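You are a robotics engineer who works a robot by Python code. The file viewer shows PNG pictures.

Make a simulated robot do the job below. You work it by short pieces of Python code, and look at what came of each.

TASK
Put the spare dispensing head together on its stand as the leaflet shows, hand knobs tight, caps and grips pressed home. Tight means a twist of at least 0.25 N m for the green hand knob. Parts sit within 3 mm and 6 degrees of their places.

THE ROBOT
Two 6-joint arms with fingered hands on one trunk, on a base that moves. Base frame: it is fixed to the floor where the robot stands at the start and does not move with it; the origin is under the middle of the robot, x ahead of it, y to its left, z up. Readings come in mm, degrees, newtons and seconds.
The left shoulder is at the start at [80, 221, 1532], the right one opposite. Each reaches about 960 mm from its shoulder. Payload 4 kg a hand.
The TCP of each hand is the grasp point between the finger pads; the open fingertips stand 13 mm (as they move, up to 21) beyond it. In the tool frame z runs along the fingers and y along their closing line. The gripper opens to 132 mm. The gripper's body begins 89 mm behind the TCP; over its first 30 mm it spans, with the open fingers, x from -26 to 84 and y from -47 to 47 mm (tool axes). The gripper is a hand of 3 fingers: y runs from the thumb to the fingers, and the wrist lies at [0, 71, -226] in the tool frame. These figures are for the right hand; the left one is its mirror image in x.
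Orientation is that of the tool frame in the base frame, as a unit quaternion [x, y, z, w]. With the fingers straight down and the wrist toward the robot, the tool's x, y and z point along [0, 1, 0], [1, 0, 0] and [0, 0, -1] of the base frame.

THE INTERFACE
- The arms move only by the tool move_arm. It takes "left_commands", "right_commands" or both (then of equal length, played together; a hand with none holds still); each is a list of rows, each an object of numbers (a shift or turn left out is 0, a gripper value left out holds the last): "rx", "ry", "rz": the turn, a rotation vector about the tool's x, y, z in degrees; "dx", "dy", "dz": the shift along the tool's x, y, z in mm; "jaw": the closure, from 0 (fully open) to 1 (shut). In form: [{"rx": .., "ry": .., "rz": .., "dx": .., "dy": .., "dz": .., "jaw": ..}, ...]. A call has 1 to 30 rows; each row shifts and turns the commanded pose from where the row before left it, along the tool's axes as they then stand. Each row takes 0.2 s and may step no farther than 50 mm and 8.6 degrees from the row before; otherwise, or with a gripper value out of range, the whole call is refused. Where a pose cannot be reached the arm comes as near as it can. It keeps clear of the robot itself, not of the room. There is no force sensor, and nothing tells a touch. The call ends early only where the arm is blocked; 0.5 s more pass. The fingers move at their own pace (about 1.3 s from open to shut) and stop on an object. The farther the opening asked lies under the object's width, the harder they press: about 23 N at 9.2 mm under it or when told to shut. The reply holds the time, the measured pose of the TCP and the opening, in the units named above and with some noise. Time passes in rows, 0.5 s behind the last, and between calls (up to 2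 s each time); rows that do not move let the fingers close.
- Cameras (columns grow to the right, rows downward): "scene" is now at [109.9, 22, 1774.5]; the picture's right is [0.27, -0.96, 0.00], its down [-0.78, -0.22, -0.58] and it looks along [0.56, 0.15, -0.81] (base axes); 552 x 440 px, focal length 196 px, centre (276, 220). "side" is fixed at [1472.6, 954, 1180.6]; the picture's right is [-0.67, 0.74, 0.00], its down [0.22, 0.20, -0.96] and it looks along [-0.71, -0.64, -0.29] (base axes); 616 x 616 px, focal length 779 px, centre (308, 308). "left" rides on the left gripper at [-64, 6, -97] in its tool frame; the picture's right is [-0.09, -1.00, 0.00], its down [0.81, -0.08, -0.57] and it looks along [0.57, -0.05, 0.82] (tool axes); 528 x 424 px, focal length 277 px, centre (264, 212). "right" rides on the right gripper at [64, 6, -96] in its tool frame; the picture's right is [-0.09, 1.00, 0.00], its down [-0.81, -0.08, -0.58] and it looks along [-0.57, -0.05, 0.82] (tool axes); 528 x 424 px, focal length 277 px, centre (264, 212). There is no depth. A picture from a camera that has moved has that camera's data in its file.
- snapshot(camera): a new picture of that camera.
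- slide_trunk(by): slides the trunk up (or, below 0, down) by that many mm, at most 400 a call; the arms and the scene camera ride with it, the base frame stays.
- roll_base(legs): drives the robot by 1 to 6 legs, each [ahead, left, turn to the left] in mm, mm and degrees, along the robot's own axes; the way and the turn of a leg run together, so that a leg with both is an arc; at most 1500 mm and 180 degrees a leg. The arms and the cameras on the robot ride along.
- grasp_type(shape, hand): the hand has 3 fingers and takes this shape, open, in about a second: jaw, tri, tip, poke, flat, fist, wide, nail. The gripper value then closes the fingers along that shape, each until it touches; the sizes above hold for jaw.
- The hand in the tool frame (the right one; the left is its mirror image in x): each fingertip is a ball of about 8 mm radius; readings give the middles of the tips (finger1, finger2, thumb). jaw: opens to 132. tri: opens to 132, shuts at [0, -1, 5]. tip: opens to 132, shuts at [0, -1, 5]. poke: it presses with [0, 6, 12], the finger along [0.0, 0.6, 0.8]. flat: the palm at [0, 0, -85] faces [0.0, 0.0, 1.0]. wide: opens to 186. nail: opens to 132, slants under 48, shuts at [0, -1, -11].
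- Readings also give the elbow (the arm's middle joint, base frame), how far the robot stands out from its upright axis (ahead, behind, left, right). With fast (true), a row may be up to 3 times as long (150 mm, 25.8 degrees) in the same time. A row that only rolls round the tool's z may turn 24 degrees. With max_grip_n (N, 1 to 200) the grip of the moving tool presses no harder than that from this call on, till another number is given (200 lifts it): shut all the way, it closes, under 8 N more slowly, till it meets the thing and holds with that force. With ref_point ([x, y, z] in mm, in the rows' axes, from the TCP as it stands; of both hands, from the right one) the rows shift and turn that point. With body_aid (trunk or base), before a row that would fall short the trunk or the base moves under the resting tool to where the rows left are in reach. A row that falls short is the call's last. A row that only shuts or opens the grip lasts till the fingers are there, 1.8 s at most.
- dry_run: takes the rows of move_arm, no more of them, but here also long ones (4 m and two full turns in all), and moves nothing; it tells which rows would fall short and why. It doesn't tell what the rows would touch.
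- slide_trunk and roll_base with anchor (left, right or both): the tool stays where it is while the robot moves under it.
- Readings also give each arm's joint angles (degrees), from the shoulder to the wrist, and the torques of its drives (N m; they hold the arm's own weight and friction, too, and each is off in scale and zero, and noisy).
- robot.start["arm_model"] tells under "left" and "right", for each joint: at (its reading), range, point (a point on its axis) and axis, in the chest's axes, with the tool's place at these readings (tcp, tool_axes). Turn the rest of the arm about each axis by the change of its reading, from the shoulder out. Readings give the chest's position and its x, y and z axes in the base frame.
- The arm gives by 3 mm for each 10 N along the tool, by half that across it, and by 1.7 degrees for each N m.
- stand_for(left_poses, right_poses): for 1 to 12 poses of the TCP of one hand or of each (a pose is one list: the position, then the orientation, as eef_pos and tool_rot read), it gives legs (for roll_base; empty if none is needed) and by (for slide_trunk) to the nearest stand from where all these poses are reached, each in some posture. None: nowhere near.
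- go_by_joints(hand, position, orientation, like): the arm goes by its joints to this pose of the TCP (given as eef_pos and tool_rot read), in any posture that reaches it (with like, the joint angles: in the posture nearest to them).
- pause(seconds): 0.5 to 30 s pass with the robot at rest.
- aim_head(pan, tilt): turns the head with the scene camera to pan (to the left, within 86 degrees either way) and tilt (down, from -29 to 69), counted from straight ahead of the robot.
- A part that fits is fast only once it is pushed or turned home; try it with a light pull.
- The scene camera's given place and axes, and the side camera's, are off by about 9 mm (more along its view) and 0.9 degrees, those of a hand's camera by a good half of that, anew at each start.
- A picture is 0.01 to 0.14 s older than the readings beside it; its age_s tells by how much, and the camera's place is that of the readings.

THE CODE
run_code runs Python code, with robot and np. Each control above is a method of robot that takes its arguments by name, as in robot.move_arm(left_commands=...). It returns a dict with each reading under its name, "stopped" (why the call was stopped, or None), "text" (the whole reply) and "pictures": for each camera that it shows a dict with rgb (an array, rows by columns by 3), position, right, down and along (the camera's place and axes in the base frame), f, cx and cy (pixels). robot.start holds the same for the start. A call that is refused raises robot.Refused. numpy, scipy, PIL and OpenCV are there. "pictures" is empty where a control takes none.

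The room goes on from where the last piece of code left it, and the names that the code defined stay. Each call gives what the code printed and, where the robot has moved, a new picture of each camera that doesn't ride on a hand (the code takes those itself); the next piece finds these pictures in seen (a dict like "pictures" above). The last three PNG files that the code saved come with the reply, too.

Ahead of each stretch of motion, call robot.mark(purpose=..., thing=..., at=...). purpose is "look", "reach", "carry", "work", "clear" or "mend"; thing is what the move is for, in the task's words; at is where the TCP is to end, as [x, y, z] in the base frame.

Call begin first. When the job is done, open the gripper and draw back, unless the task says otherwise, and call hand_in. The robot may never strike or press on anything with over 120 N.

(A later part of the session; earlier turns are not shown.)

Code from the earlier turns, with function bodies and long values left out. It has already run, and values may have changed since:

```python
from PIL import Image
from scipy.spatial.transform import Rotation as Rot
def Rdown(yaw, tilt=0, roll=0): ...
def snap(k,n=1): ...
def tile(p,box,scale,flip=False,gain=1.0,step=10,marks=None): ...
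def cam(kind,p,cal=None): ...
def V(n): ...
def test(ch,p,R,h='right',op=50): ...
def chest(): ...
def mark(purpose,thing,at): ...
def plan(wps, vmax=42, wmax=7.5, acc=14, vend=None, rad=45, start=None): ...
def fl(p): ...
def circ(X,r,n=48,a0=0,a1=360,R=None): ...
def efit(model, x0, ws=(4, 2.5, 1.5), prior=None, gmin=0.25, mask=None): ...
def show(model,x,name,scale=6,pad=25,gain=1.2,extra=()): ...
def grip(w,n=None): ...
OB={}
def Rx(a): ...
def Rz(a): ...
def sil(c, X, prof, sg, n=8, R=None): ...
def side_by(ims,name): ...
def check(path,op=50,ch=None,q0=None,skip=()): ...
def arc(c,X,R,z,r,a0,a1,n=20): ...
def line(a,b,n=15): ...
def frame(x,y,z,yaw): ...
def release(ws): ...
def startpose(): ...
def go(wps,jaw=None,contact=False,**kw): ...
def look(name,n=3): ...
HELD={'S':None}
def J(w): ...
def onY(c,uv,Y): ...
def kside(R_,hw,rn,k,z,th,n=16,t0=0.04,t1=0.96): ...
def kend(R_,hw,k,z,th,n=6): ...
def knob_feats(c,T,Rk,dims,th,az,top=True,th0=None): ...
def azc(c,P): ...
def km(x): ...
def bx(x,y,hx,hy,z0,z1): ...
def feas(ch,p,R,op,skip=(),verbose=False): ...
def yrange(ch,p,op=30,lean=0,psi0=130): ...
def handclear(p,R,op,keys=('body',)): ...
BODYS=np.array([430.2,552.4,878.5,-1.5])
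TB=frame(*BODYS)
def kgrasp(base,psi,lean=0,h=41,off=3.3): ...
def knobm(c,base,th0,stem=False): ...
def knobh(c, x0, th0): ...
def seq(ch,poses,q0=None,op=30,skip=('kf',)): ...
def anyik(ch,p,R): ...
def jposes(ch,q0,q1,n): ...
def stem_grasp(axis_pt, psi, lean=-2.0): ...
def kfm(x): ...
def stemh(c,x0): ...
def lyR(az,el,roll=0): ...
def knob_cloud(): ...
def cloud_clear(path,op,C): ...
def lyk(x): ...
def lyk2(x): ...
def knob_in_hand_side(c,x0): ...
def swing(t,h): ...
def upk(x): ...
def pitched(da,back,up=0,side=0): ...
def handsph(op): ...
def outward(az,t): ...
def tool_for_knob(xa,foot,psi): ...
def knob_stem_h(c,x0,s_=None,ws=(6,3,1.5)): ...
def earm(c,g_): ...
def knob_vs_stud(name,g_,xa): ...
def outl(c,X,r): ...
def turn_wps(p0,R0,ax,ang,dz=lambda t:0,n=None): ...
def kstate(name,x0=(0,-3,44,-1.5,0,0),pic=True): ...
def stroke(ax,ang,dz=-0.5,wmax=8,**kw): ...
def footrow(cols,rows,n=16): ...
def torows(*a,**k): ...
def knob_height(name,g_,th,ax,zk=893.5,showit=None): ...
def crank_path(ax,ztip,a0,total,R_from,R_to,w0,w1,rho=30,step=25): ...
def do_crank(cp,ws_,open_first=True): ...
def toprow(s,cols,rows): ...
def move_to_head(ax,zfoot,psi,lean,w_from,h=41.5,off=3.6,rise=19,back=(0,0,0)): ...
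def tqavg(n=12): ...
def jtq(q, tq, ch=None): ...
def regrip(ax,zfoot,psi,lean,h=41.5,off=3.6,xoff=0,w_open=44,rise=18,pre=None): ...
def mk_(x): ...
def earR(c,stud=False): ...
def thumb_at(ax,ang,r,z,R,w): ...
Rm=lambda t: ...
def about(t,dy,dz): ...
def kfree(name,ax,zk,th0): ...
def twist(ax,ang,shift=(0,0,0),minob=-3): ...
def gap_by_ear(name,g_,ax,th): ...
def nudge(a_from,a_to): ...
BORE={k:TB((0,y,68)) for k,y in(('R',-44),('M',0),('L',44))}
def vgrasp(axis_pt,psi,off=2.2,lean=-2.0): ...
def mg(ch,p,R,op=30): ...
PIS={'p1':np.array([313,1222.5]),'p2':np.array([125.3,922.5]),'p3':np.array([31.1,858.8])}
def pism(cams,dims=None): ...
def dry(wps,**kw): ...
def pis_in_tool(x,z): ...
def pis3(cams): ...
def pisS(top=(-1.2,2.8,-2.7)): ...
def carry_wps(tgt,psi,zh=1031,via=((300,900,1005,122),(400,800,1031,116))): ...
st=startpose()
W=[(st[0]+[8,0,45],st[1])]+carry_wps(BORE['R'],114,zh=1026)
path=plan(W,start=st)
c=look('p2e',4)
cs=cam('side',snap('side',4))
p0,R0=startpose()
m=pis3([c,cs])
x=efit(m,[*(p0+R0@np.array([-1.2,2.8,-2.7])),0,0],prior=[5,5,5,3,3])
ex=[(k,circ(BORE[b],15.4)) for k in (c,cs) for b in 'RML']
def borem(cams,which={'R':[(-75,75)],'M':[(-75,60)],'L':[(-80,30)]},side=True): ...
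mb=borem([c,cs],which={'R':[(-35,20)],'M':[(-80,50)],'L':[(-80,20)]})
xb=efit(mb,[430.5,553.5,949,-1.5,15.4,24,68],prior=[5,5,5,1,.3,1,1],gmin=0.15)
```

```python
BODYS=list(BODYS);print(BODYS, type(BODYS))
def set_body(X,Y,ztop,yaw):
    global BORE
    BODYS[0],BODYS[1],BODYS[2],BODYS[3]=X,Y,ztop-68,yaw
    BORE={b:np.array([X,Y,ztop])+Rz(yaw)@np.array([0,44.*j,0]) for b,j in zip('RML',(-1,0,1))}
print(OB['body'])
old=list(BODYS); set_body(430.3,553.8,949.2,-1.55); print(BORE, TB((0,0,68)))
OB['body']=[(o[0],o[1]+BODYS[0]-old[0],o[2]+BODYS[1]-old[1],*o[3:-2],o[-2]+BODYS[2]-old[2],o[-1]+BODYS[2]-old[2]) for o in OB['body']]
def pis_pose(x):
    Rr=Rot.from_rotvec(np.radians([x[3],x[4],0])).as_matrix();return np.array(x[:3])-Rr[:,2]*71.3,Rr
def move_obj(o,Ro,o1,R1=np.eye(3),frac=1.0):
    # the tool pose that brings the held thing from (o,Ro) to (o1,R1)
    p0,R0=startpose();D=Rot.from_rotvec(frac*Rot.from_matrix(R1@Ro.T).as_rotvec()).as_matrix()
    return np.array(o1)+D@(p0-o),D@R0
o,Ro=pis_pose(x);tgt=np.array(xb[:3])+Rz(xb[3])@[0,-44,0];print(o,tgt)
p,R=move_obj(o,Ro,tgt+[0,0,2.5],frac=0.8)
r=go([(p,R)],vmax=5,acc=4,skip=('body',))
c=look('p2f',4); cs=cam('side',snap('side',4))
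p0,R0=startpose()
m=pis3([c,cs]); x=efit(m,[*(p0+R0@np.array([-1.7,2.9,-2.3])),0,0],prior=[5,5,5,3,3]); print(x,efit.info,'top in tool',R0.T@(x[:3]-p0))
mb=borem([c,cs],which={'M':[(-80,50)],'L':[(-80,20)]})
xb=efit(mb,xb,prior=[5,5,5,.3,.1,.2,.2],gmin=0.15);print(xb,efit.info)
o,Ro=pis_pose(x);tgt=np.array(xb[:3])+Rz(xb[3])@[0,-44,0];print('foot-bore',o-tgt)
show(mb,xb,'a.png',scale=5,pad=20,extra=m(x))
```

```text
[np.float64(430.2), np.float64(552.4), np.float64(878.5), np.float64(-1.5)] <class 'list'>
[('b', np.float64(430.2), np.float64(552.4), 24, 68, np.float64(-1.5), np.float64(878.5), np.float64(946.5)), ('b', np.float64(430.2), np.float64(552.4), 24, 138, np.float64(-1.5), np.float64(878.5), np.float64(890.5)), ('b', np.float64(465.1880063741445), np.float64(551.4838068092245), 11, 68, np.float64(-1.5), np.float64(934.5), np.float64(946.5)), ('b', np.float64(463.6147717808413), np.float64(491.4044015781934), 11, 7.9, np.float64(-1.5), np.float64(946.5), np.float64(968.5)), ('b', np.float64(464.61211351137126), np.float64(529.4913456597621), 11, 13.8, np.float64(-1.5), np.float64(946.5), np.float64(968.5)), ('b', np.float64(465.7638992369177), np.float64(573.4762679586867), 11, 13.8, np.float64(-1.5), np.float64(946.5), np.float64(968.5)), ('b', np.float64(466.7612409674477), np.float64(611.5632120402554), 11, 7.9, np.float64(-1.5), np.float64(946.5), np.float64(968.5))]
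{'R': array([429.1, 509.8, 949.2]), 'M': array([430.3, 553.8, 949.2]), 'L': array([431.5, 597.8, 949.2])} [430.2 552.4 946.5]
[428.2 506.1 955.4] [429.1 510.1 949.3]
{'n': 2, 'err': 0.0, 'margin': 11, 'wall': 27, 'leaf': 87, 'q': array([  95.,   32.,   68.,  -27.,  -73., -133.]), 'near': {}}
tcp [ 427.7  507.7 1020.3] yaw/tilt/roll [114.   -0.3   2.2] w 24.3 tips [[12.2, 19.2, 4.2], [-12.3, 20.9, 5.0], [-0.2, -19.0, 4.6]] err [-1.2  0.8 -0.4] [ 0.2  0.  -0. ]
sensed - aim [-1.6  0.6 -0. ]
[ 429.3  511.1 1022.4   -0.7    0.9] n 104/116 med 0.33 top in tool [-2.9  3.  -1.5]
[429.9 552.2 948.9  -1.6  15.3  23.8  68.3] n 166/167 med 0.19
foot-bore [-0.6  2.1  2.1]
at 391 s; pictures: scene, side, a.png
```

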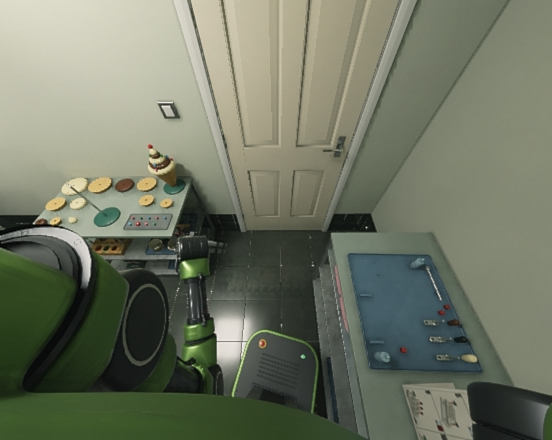

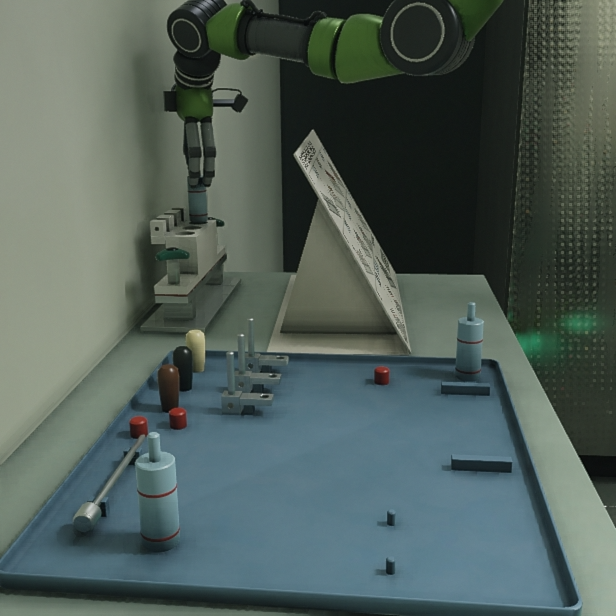

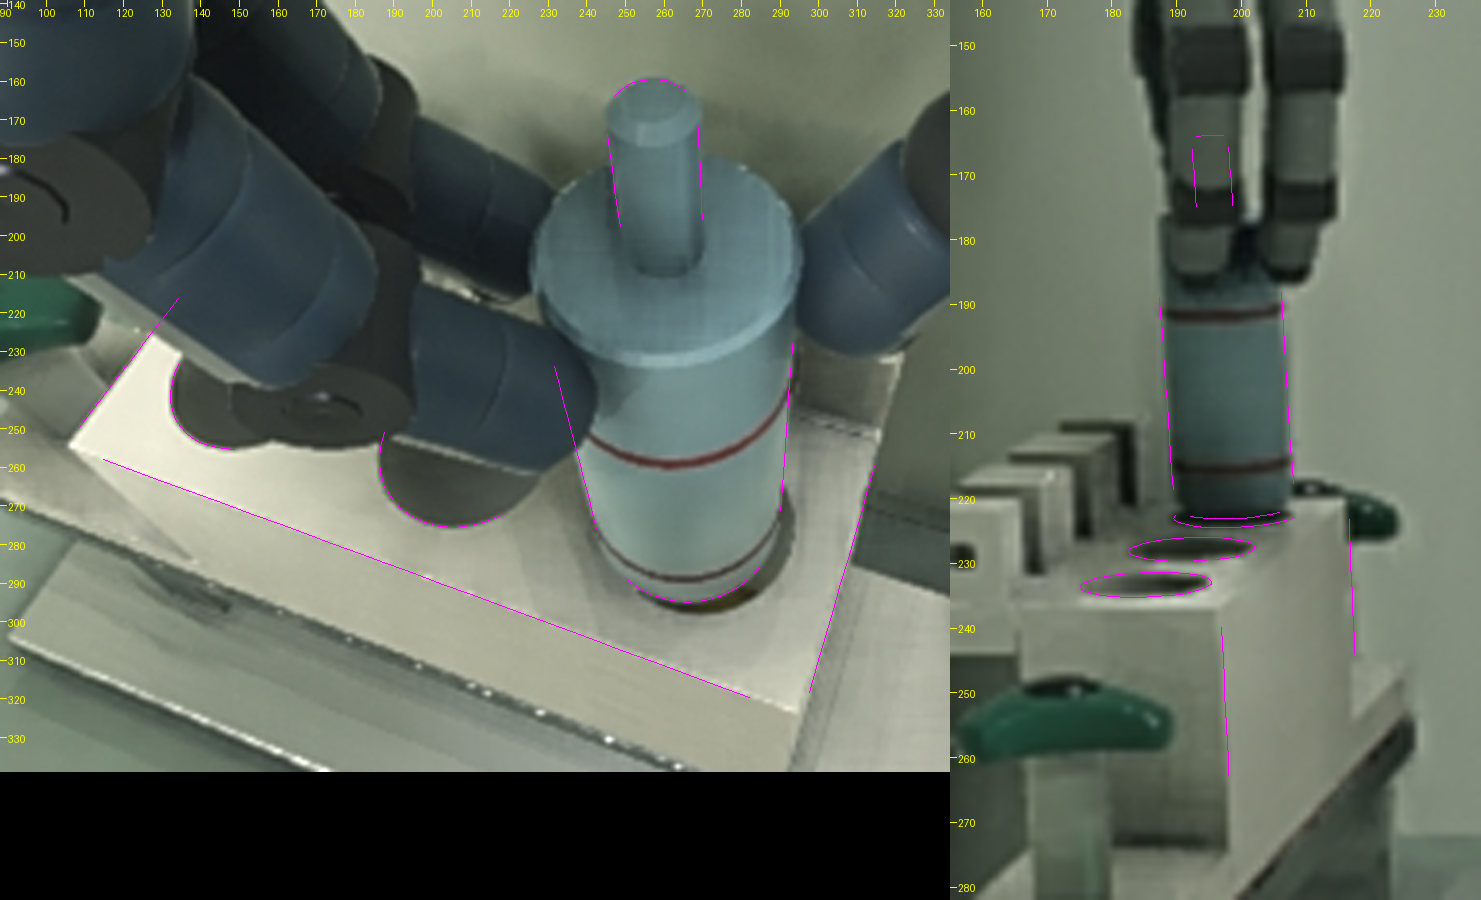

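```python
def pis3(cams,lo=6):
    def m(x):
        Rr=Rot.from_rotvec(np.radians([x[3],x[4],0])).as_matrix();o=np.array(x[:3])-Rr[:,2]*71.3;M=[]
        for k in cams:
            hand=k['rgb'].shape[1]==528
            if hand:
                M+=[(k,sil(k,o,((lo,14.95),(44,14.95)),sg,R=Rr,n=12)) for sg in(-1,1)]
                M+=[(k,sil(k,o,((76,4.45),(90,4.45)),sg,R=Rr)) for sg in(-1,1)]+[(k,arc(k,o,Rr,92.8,3.9,120,240,8))]
                M+=[(k,arc(k,o,Rr,71.3,14.3,115,160,6)),(k,arc(k,o,Rr,71.3,14.3,200,245,6))]
            else:M+=[(k,sil(k,o,((lo,14.95),(54,14.95)),sg,R=Rr,n=12)) for sg in(-1,1)]
            if lo<=6:M+=[(k,arc(k,o,Rr,0.5,14.4,-50,50,10))]
        return M
    return m
for nm in ('p2f',):
    c=V(nm);p0,R0=c['tool']
    m=pis3([c,cs]); x=efit(m,[*(p0+R0@np.array([-1.7,2.9,-2.3])),0,0],prior=[5,5,5,3,3]); print(x,efit.info,'top in tool',R0.T@(x[:3]-p0))
    o,Ro=pis_pose(x);print('foot-bore',o-tgt)
    m1=pis3([c]); x1=efit(m1,[*(p0+R0@np.array([-1.7,2.9,-2.3])),0,0],prior=[5,5,.5,3,3]); print(x1,efit.info,'top in tool',R0.T@(x1[:3]-p0),pis_pose(x1)[0]-tgt)
show(m,x,'a.png',scale=7,pad=20,extra=[(k,circ(tgt,15.3)) for k in (c,cs)])
```

```text
[ 429.4  511.2 1022.4   -0.6    1. ] n 99/104 med 0.32 top in tool [-3.   3.1 -1.6]
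foot-bore [-0.6  2.2  2.2]
[ 427.7  510.3 1024.5   -0.1    0. ] n 62/70 med 0.20 top in tool [-1.1  3.1 -3.7] [-1.1  2.   4.3]
at 391 s; pictures: a.png
```

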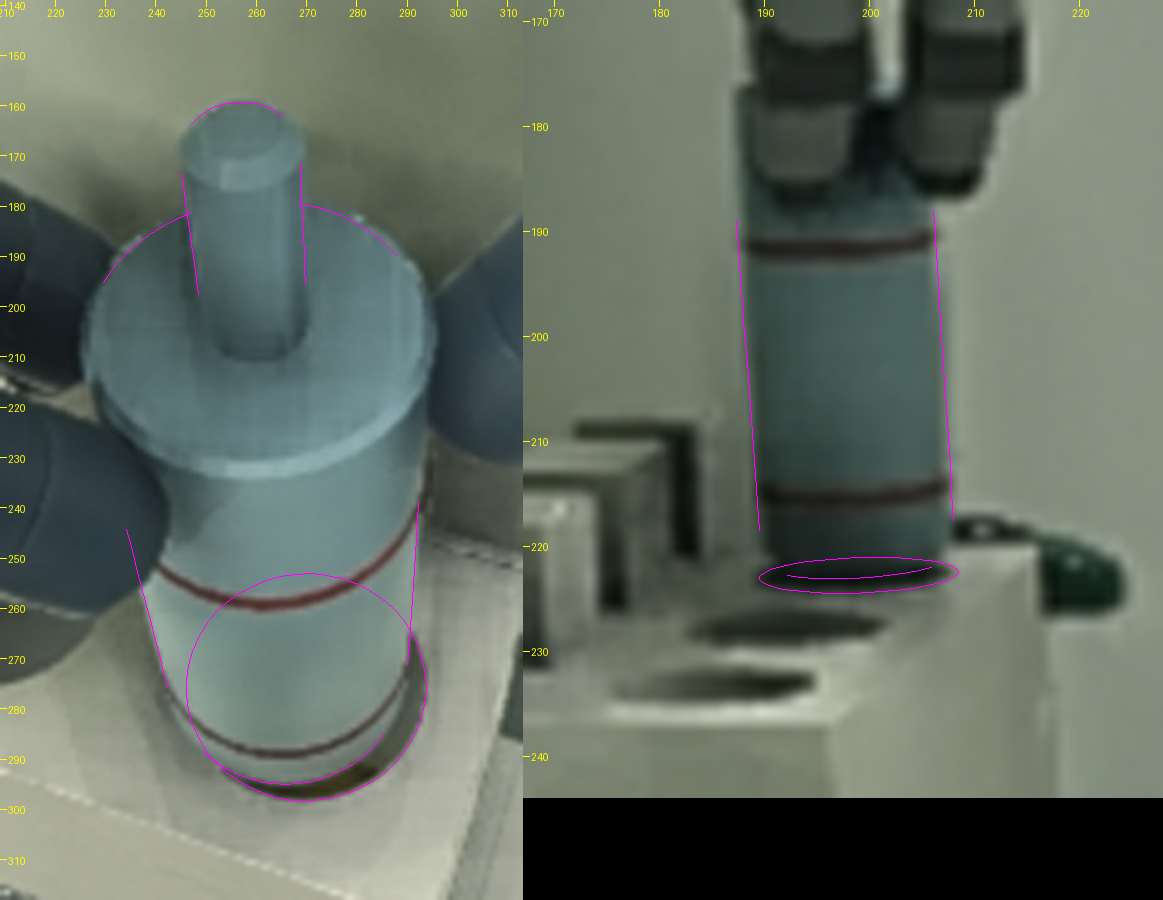

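```python
p0,R0=startpose()
d=np.array([0.6,-2.0,0])
mark('work','blue piston',p0+d+[0,0,-56])
r=go([(p0+d+[0,0,-1],R0),(p0+d+[0,0,-10],R0)],vmax=3.5,acc=3,rad=1,skip=('body',))
c=look('p2g',4); cs=cam('side',snap('side',4))
p0,R0=startpose()
m=pis3([c,cs],lo=16); x=efit(m,[*(p0+R0@np.array([-1.7,2.9,-2.7])),0,0],prior=[5,5,5,3,3]); print(x,efit.info,'top in tool',R0.T@(x[:3]-p0))
xb=efit(borem([c,cs],which={'M':[(-80,50)],'L':[(-80,20)]}),xb,prior=[5,5,5,.3,.1,.2,.2],gmin=0.15);print(xb,efit.info)
o,Ro=pis_pose(x);tgt=np.array(xb[:3])+Rz(xb[3])@[0,-44,0];print('foot-bore',o-tgt)
show(m,x,'a.png',scale=6,pad=25,extra=[(k,circ(tgt,15.3)) for k in (c,cs)])
```

```text
{'n': 4, 'err': 0.0, 'margin': 11, 'wall': 28, 'leaf': 83, 'q': array([  96.,   32.,   66.,  -27.,  -71., -132.]), 'near': {}}
tcp [ 429.   507.3 1010.5] yaw/tilt/roll [114.   -0.3   2.2] w 20.9 tips [[12.0, 18.7, 4.7], [-12.4, 19.2, 4.9], [0.4, -17.6, 4.0]] err [ 0.5  2.1 -0.2] [ 0. -0. -0.]
sensed - aim [ 1.4  1.  -0.2]
[ 429.8  508.8 1012.6    0.4    0.2] n 77/84 med 0.19 top in tool [-1.7  2.6 -1.9]
[430.6 552.4 949.1  -1.5  15.2  23.7  68.5] n 165/167 med 0.24
foot-bore [ 0.1  0.9 -7.8]
at 393 s; pictures: scene, side, a.png
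```

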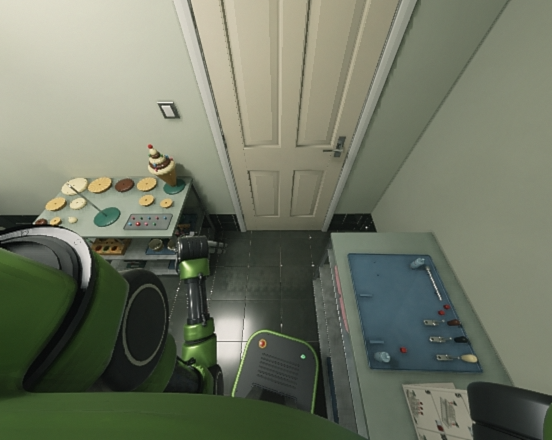

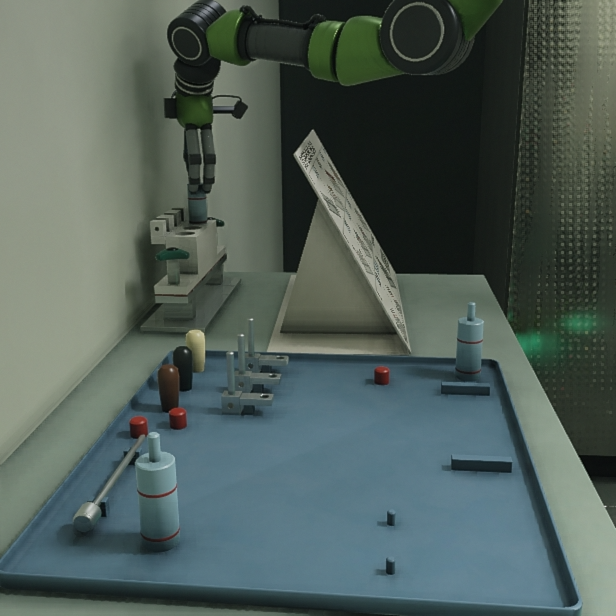

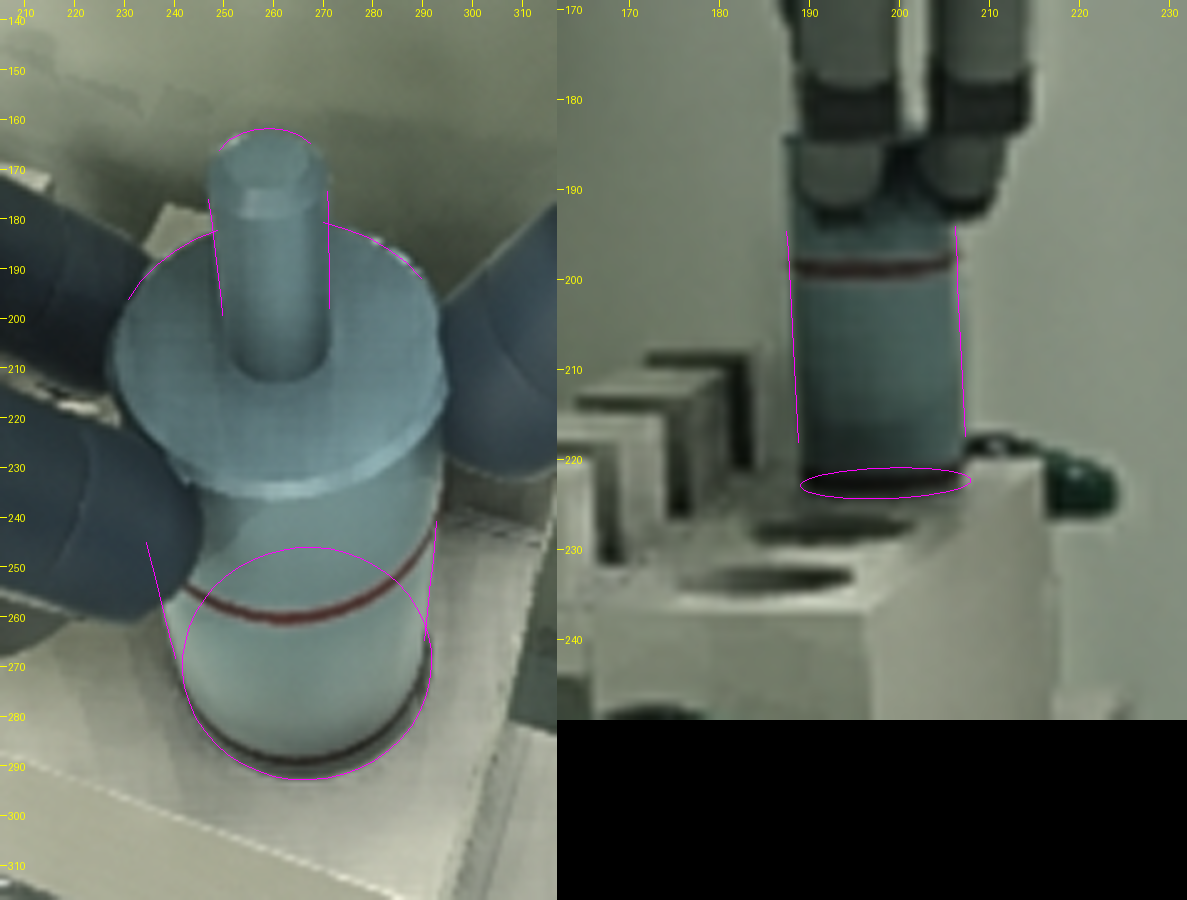

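```python
old=list(BODYS); set_body(430.3,552.6,949.1,-1.55)
OB['body']=[(o[0],o[1]+BODYS[0]-old[0],o[2]+BODYS[1]-old[1],*o[3:-2],o[-2]+BODYS[2]-old[2],o[-1]+BODYS[2]-old[2]) for o in OB['body']]
TB=frame(*BODYS);print(TB((0,0,68)),OB['body'][0])
p0,R0=startpose()
for z in (990,980,975,970,966,963):
    p=np.r_[p0[:2],z];print(z,handclear(p,R0,23),handclear(p,R0,32))
HELD['S']=None
r=go([(np.r_[p0[:2],966],R0)],vmax=10,acc=5,vend=3)
c=look('p2h',4); cs=cam('side',snap('side',4))
p0,R0=startpose()
def pistop(cams):
    def m(x):
        o=np.array([x[0],x[1],x[2]-71.3]);M=[];I=np.eye(3)
        for k in cams:
            M+=[(k,sil(k,o,((76,4.45),(90,4.45)),sg)) for sg in(-1,1)]+[(k,arc(k,o,I,92.8,3.9,120,240,8))]
            if k['rgb'].shape[1]==528:M+=[(k,arc(k,o,I,71.3,14.3,115,160,6)),(k,arc(k,o,I,71.3,14.3,200,245,6))]
            else:M+=[(k,sil(k,o,((62,14.95),(69,14.95)),sg,n=4)) for sg in(-1,1)]
        return M
    return m
m=pistop([c]);x=efit(m,p0+R0@np.array([-1.7,2.6,-2.0]),prior=[1,1,3]);print(x,efit.info,R0.T@(x-p0))
show(m,x,'a.png',scale=5,pad=60)
side_by([tile(cs,(150,170,240,270),8,gain=1.3)],'b.png')
```

```text
[430.3 552.6 949.1] ('b', np.float64(430.3), np.float64(552.5999999999999), 24, 68, np.float64(-1.5), np.float64(881.1000000000001), np.float64(949.1000000000001))
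990 (np.float64(12.113783809717804), np.float64(27.019568888629863)) (np.float64(10.636084926896059), np.float64(27.019568888629863))
980 (np.float64(7.0942983754871225), np.float64(27.019568888629863)) (np.float64(5.209610301527427), np.float64(27.019568888629863))
975 (np.float64(5.112721319842997), np.float64(27.019568888629863)) (np.float64(4.627831853713344), np.float64(27.019568888629863))
970 (np.float64(3.481556431953143), np.float64(27.019568888629863)) (np.float64(3.3209053008195504), np.float64(27.019568888629863))
966 (np.float64(3.3341096750411765), np.float64(27.019568888629863)) (np.float64(3.1460222088671337), np.float64(27.019568888629863))
963 (np.float64(0.5374919108454836), np.float64(27.019568888629863)) (np.float64(0.403753515296728), np.float64(27.019568888629863))
{'n': 7, 'err': 0.0, 'margin': 11, 'wall': 27, 'leaf': 66, 'q': array([  96.,   32.,   58.,  -28.,  -64., -128.]), 'near': {'body': 3.6}}
tcp [428.2 505.4 968. ] yaw/tilt/roll [114.   -0.2   2.3] w 21.0 tips [[12.7, 19.6, 4.5], [-12.4, 19.2, 4.9], [0.1, -20.5, 4.0]] err [-1.2 -0.4  2. ] [ 0.1 -0.1 -0. ]
sensed - aim [-0.9 -0.3  1.6]
[428.8 508.6 971.5] n 25/36 med 0.25 [-1.3  2.9 -4.4]
at 395 s; pictures: scene, side, a.png, b.png
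```

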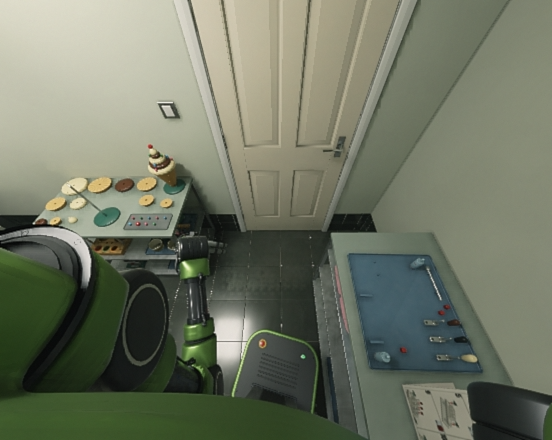

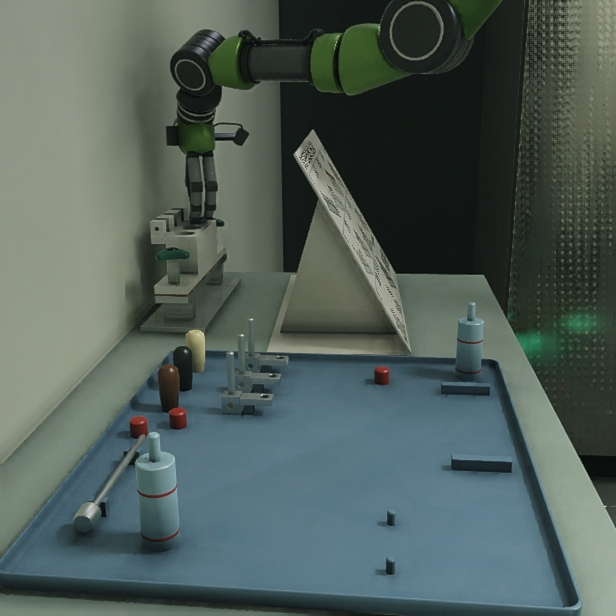

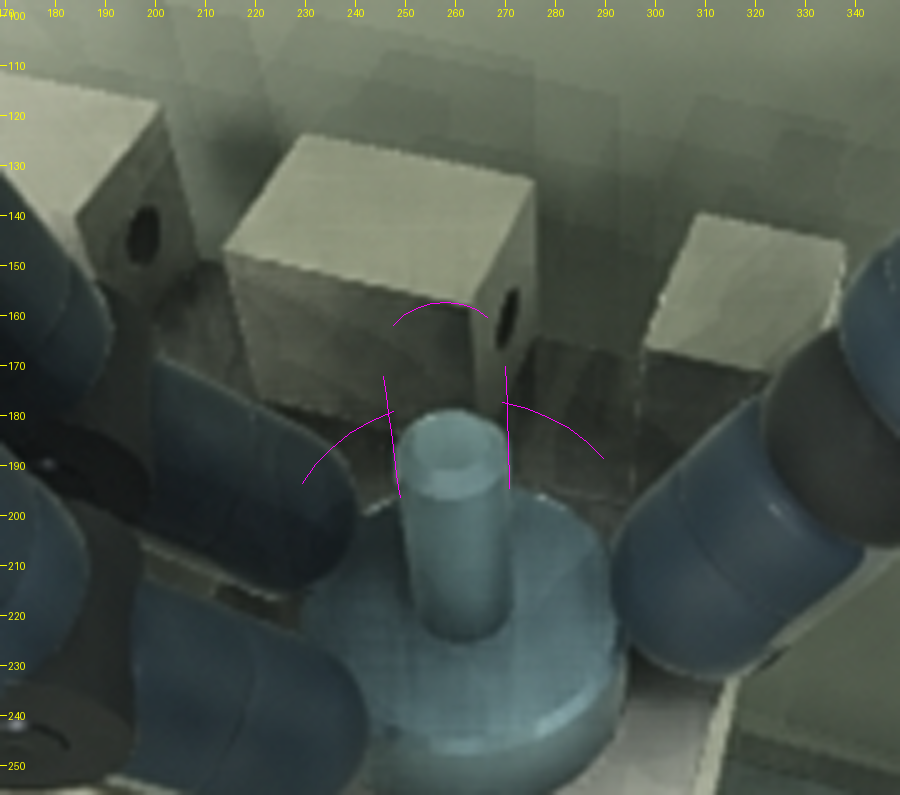

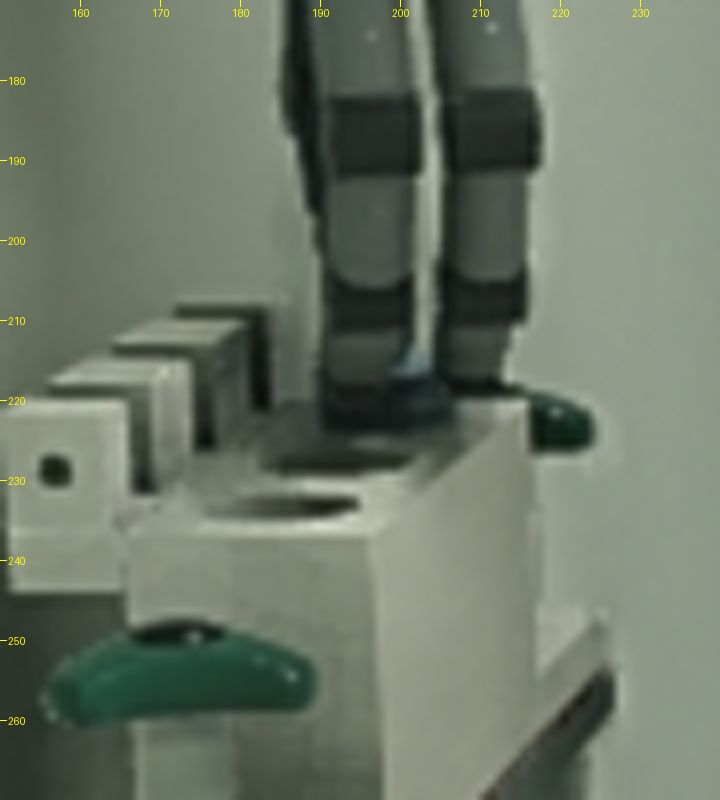

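```python
m=pistop([c]);x=efit(m,[429.1,508.6,960],prior=[.3,1,5]);print(x,efit.info,R0.T@(x-p0))
x2=efit(m,[429.1,508.6,960],prior=[5,5,5]);print(x2,efit.info)
show(m,x,'a.png',scale=5,pad=60,extra=[(c,circ(BORE['R'],15.4)),(c,circ(np.r_[x[:2],x[2]-1],15))])
```

```text
[428.4 508.5 960.6] n 35/36 med 0.17 [-0.7  2.5  6.5]
[427.8 508.2 961.3] n 35/36 med 0.13
at 395 s; pictures: a.png
```

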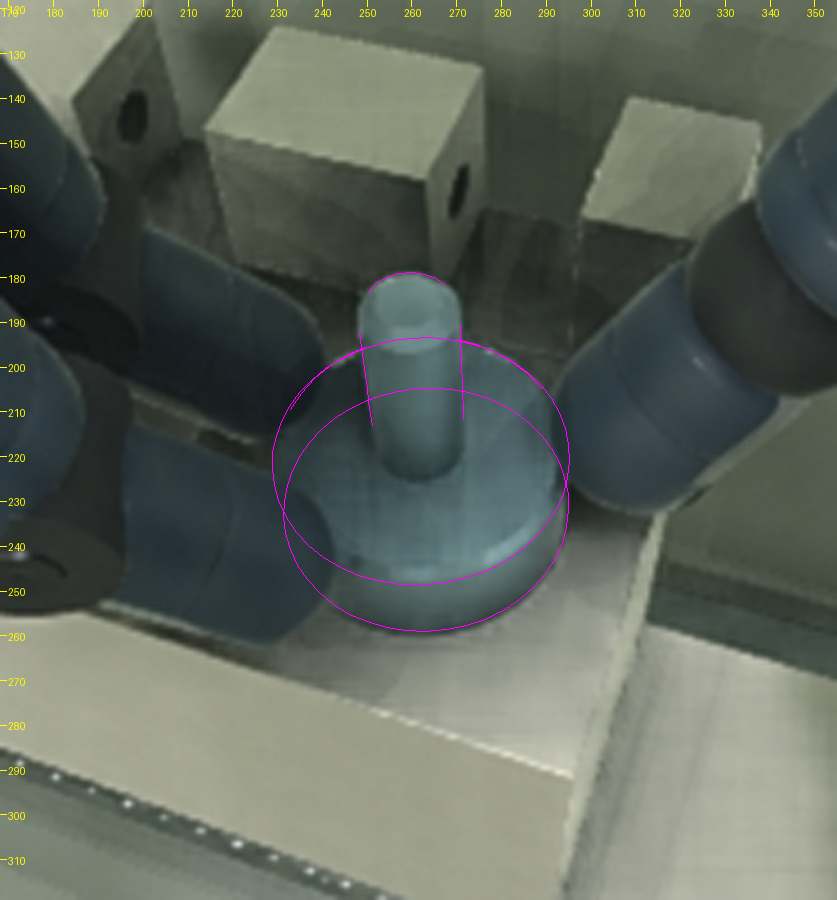

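```python
def ob_piston(b):
    X,Y,_=BORE[b];return [('c',X,Y,15,940,960.6),('c',X,Y,4.5,960,982.2)]
print(OB['p1'])
OB['pR']=ob_piston('R')
cs=cam('side',snap('side',4))
m=pism([cs]); x=efit(m,[*PIS['p1'],14.95,71.3,4.45,92.8],prior=[5,5,.05,.1,.1,.1]); print('side',x,efit.info)
for zc in (1527,1500,1470):
  ch=(np.r_[chest()[0][:2],zc],chest()[1])
  for psi in (130,150,170,185,200):
    p,R=vgrasp((*PIS['p1'],891.3),psi);t=test(ch,p,R,op=41)
    print(zc,psi,None if t is None else (t[0].round(),round(t[1]),np.round(t[2]),np.round(handclear(p,R,41,keys=('pin','rim')),1)))
```

```text
[('c', np.float64(312.9450315357243), np.float64(1222.2909131478839), 15, 827.5, 898.5), ('c', np.float64(312.9450315357243), np.float64(1222.2909131478839), 4, 827.5, 920)]
side [ 312.9 1223.6   14.8   71.3    4.4   92.8] n 52/52 med 0.17
1527 130 None
1527 150 None
1527 170 None
1527 185 (array([  25.,   44.,   24.,  -37.,  -45., -115.]), 22, array([131., 282.]), array([ 41.9, 130.6]))
1527 200 (array([  27.,   40.,   33.,  -26.,  -41., -137.]), 31, array([134., 264.]), array([ 44.9, 134.2]))
1500 130 None
1500 150 None
1500 170 (array([  25.,   44.,   29.,  -39.,  -59., -104.]), 27, array([131., 274.]), array([ 40.8, 131.1]))
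1500 185 (array([  25.,   39.,   38.,  -33.,  -53., -122.]), 36, array([131., 257.]), array([ 41.9, 130.6]))
1500 200 (array([  27.,   37.,   43.,  -23.,  -48., -141.]), 31, array([134., 246.]), array([ 44.9, 134.2]))
1470 130 None
1470 150 (array([ 24.,  48.,  27., -40., -73., -88.]), 25, array([138., 274.]), array([ 42.4, 137.9]))
1470 170 (array([  25.,   40.,   41.,  -36.,  -66., -109.]), 39, array([131., 251.]), array([ 40.8, 131.1]))
1470 185 (array([  25.,   37.,   48.,  -30.,  -59., -126.]), 46, array([131., 240.]), array([ 41.9, 130.6]))
1470 200 (array([  27.,   35.,   52.,  -21.,  -54., -144.]), 28, array([134., 231.]), array([ 44.9, 134.2]))
at 395 s; pictures: none, as the robot has not moved
```

```python
PIS['p1']=np.array([312.9,1223.0])
st=startpose()
pg,Rg=vgrasp((*PIS['p1'],891.3),195)
W=[(st[0]+[0,0,46],st[1]),((405,600,1020),Rdown(118)@Rx(-2)),((385,850,1010),Rdown(148)@Rx(-2)),(pg+[0,-40,62],Rdown(190)@Rx(-2)),(pg+[0,0,42],Rg)]
path=plan([(np.array(a,float),b) for a,b in W],start=st,rad=25);print(check(path,36));print(check.tr[::3,:6].round())
mark('clear','blue piston',st[0]+[0,0,46])
release([31])
mark('reach','blue piston',pg)
r=go(W,jaw=lambda n:[J(31)]*4+[J(42)]*(n-4),rad=25,vend=8,op=33)
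c=look('p1a',4); cs=cam('side',snap('side',4))
m=pism([c,cs]); x=efit(m,[*PIS['p1'],14.95,71.3,4.45,92.8],prior=[5,5,.3,1,.3,1]); print('both',x,efit.info)
m1=pism([c]); x1=efit(m1,[*PIS['p1'],14.95,71.3,4.45,92.8],prior=[5,5,.05,.1,.1,.1]); print('hand',x1,efit.info)
show(m,x,'a.png',scale=4,pad=40)
side_by([tile(cs,(150,170,240,270),8,gain=1.3)],'b.png')
```

```text
{'n': 21, 'err': 0.0, 'margin': 11, 'wall': 28, 'leaf': 71, 'q': array([  26.,   36.,   47.,  -25.,  -53., -136.]), 'near': {'body': 5.4, 'pR': 11.6}}
[[  96.   32.   61.  -28.  -67. -130.]
 [  89.   25.   79.  -28.  -78. -132.]
 [  77.   18.   89.  -28.  -80. -134.]
 [  63.   16.   91.  -27.  -80. -135.]
 [  50.   16.   88.  -26.  -76. -136.]
 [  38.   21.   78.  -26.  -70. -136.]
 [  28.   30.   60.  -25.  -60. -137.]]
open: tcp [428.2 507.  966.3] yaw/tilt/roll [114.   -0.3   2.2] w 32.9 tips [[12.2, 23.4, 5.3], [-11.8, 24.2, 5.4], [0.3, -25.3, 4.2]]
{'n': 22, 'err': 0.0, 'margin': 11, 'wall': 28, 'leaf': 71, 'q': array([  26.,   36.,   47.,  -25.,  -53., -136.]), 'near': {'body': 5.8, 'pR': 11.0}}
tcp [ 317.7 1223.8  937.6] yaw/tilt/roll [-165.2   -2.1   -0.7] w 42.6 tips [[12.5, 29.2, 5.2], [-12.2, 28.9, 4.4], [-0.7, -29.5, 4.1]] err [ 2.5  0.2 -0.2] [-0.2  0.2 -0.2]
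sensed - aim [2.5 1.1 0.3]
both [ 312.6 1222.7   15.1   70.4    4.5   91.9] n 102/104 med 0.35
hand [ 312.7 1222.2   15.1   71.3    4.5   92.8] n 51/52 med 0.17
at 401 s; pictures: scene, side, a.png, b.png
```

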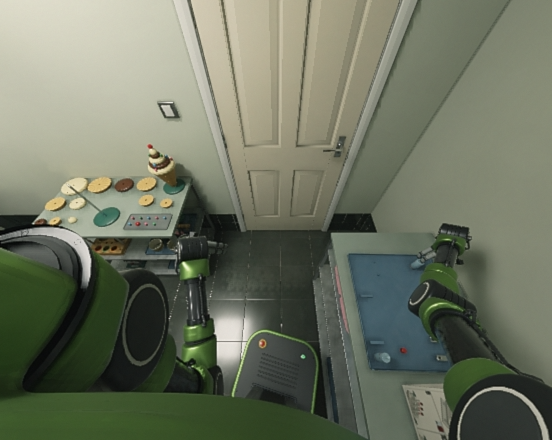

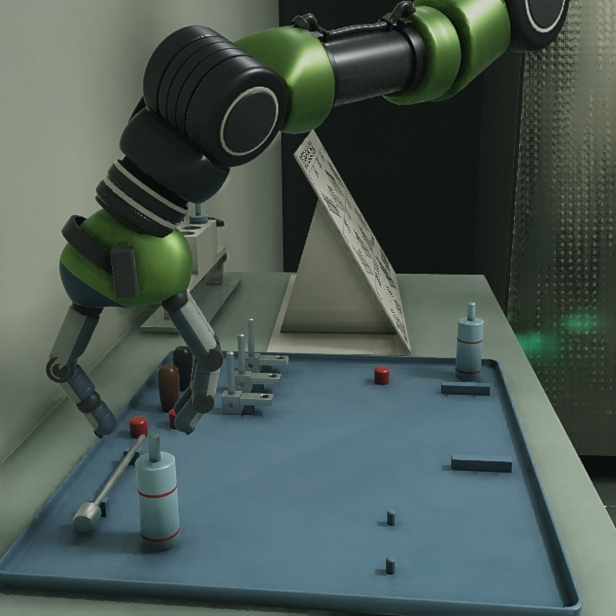

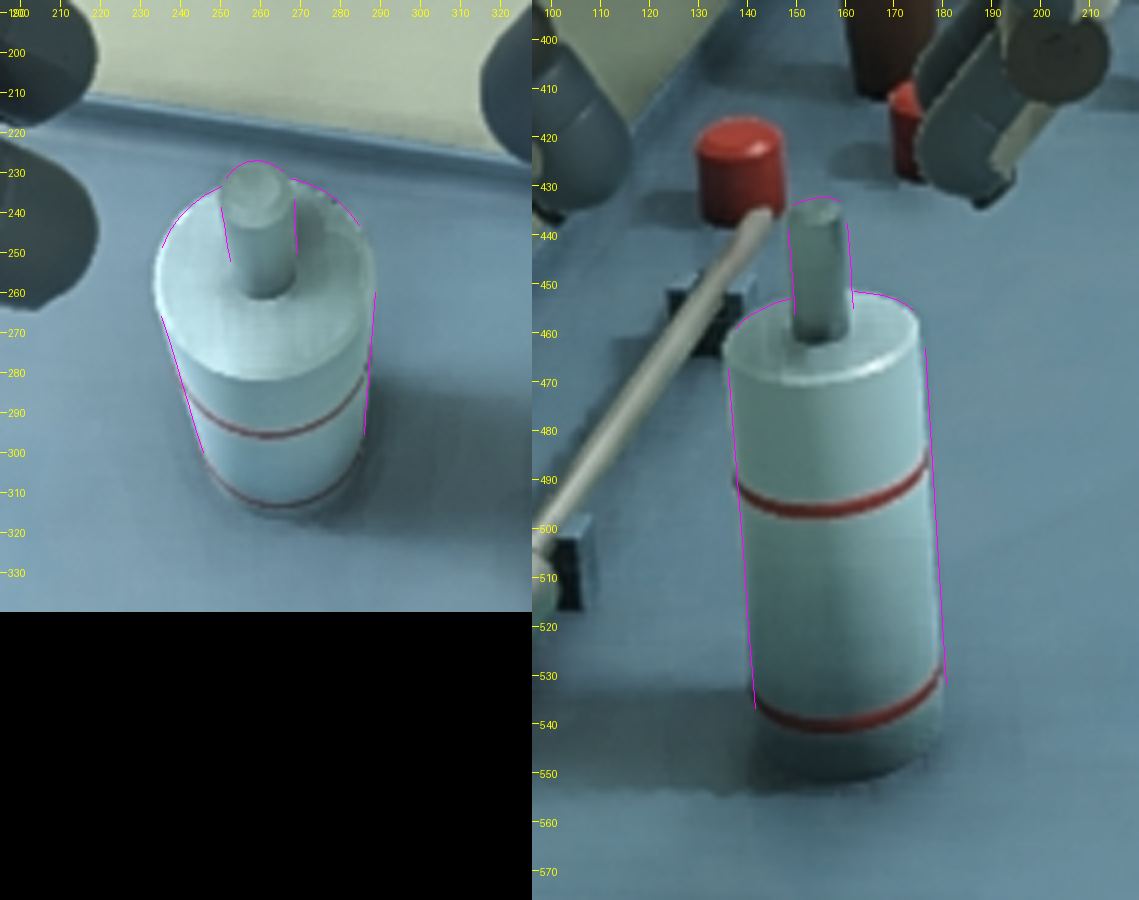

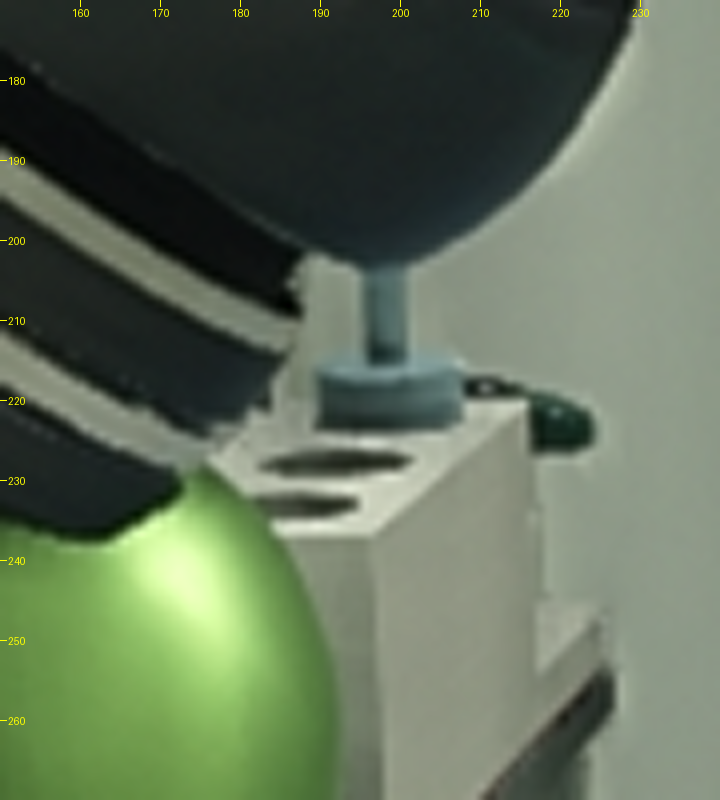

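```python
PIS['p1']=np.array([312.7,1222.3])
pg,Rg=vgrasp((*PIS['p1'],890.8),195)
r=go([(pg+[0,0,15],Rg),(pg,Rg)],skip=('p1',),vmax=20,acc=10,vend=6,rad=10)
c=look('p1b',4)
m=pism([c]); x=efit(m,[*PIS['p1'],14.95,71.3,4.45,92.8],prior=[5,5,.1,.1,.1,.1]); print('hand',x,efit.info,pis_in_tool(x,891))
show(m,x,'a.png',scale=4,pad=60)
```

```text
{'n': 4, 'err': 0.0, 'margin': 30, 'wall': 131, 'leaf': 262, 'q': array([  26.,   40.,   32.,  -30.,  -43., -130.]), 'near': {}}
tcp [ 316.9 1223.3  894.2] yaw/tilt/roll [-165.2   -1.7   -0.2] w 42.6 tips [[12.5, 29.2, 5.2], [-12.2, 28.9, 4.4], [-0.7, -29.5, 4.1]] err [ 1.9  0.4 -1.1] [ 0.3 -0.2 -0.2]
sensed - aim [ 2.2  0.6 -1.3]
hand [ 313.3 1222.    14.9   71.3    4.4   92.2] n 52/52 med 0.14 [0.5 3.1 3.6]
at 402 s; pictures: scene, side, a.png
```

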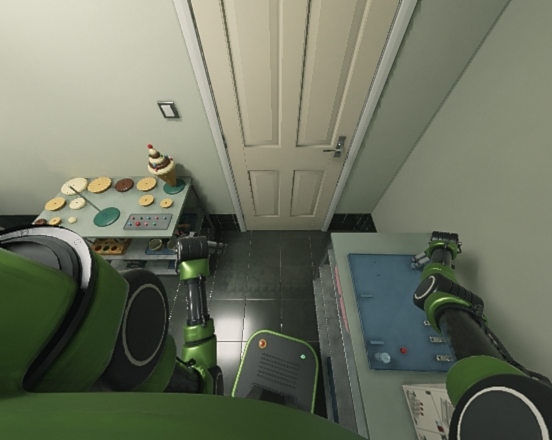

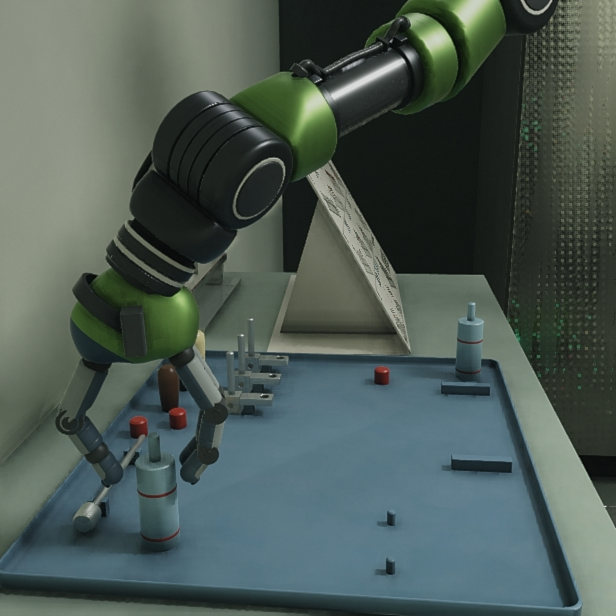

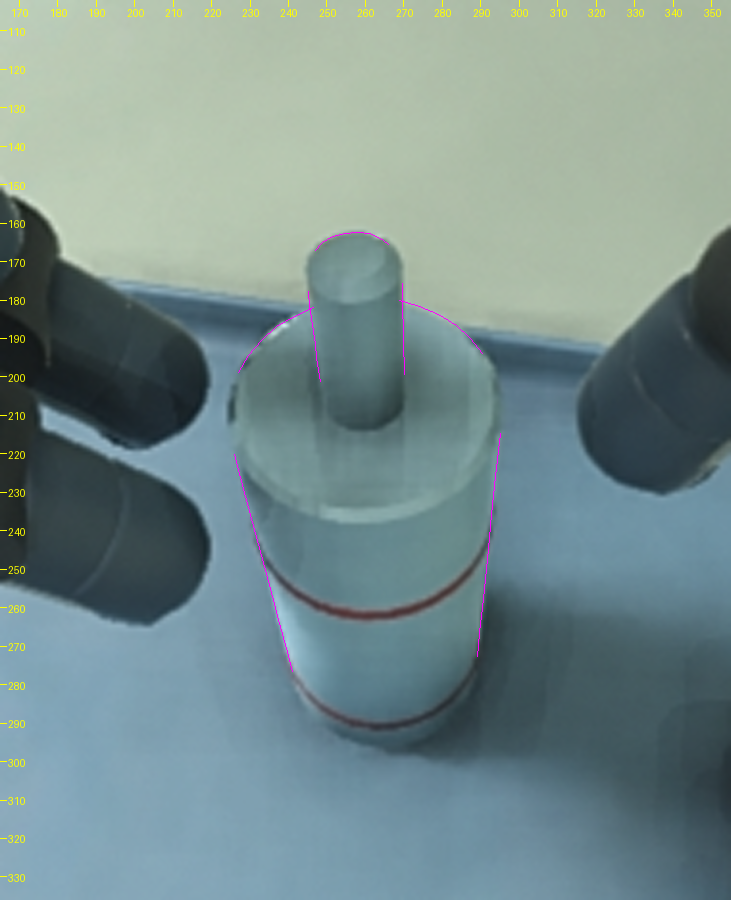

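```python
r=grip(19.5,7)
p,R=startpose()
OB.pop('p1',None)
mark('carry','blue piston',(430,552,1028))
r=go([(p+[0,0,35],R)],vmax=16,acc=7)
c=look('p1c',4); cs=cam('side',snap('side',4))
p0,R0=startpose()
m=pis3([c,cs]); x=efit(m,[*(p0+R0@np.array([0,2.9,-4])),0,0],prior=[5,5,5,3,3]); print(x,efit.info,'top in tool',R0.T@(x[:3]-p0))
show(m,x,'a.png',scale=5,pad=40)
```

```text
grip: tcp [ 317.6 1222.7  895.8] yaw/tilt/roll [-165.2   -1.7   -0.4] w 24.5 tips [[12.0, 18.3, 4.6], [-11.9, 19.2, 4.9], [-0.4, -20.7, 3.2]] None
{'n': 4, 'err': 0.0, 'margin': 32, 'wall': 136, 'leaf': 260, 'q': array([  26.,   36.,   45.,  -26.,  -51., -136.]), 'near': {}}
tcp [ 315.7 1223.4  929.1] yaw/tilt/roll [-165.1   -1.7   -0.2] w 23.7 tips [[12.0, 18.3, 4.6], [-11.9, 19.2, 4.9], [0.3, -20.7, 3.7]] err [-0.6  0.1 -0.4] [ 0.1 -0.1  0. ]
sensed - aim [-0.3  0.4 -0.4]
[ 314.7 1223.6  933.2    2.     1.2] n 103/104 med 0.21 top in tool [-0.5  1.5 -3.8]
at 405 s; pictures: scene, side, a.png
```

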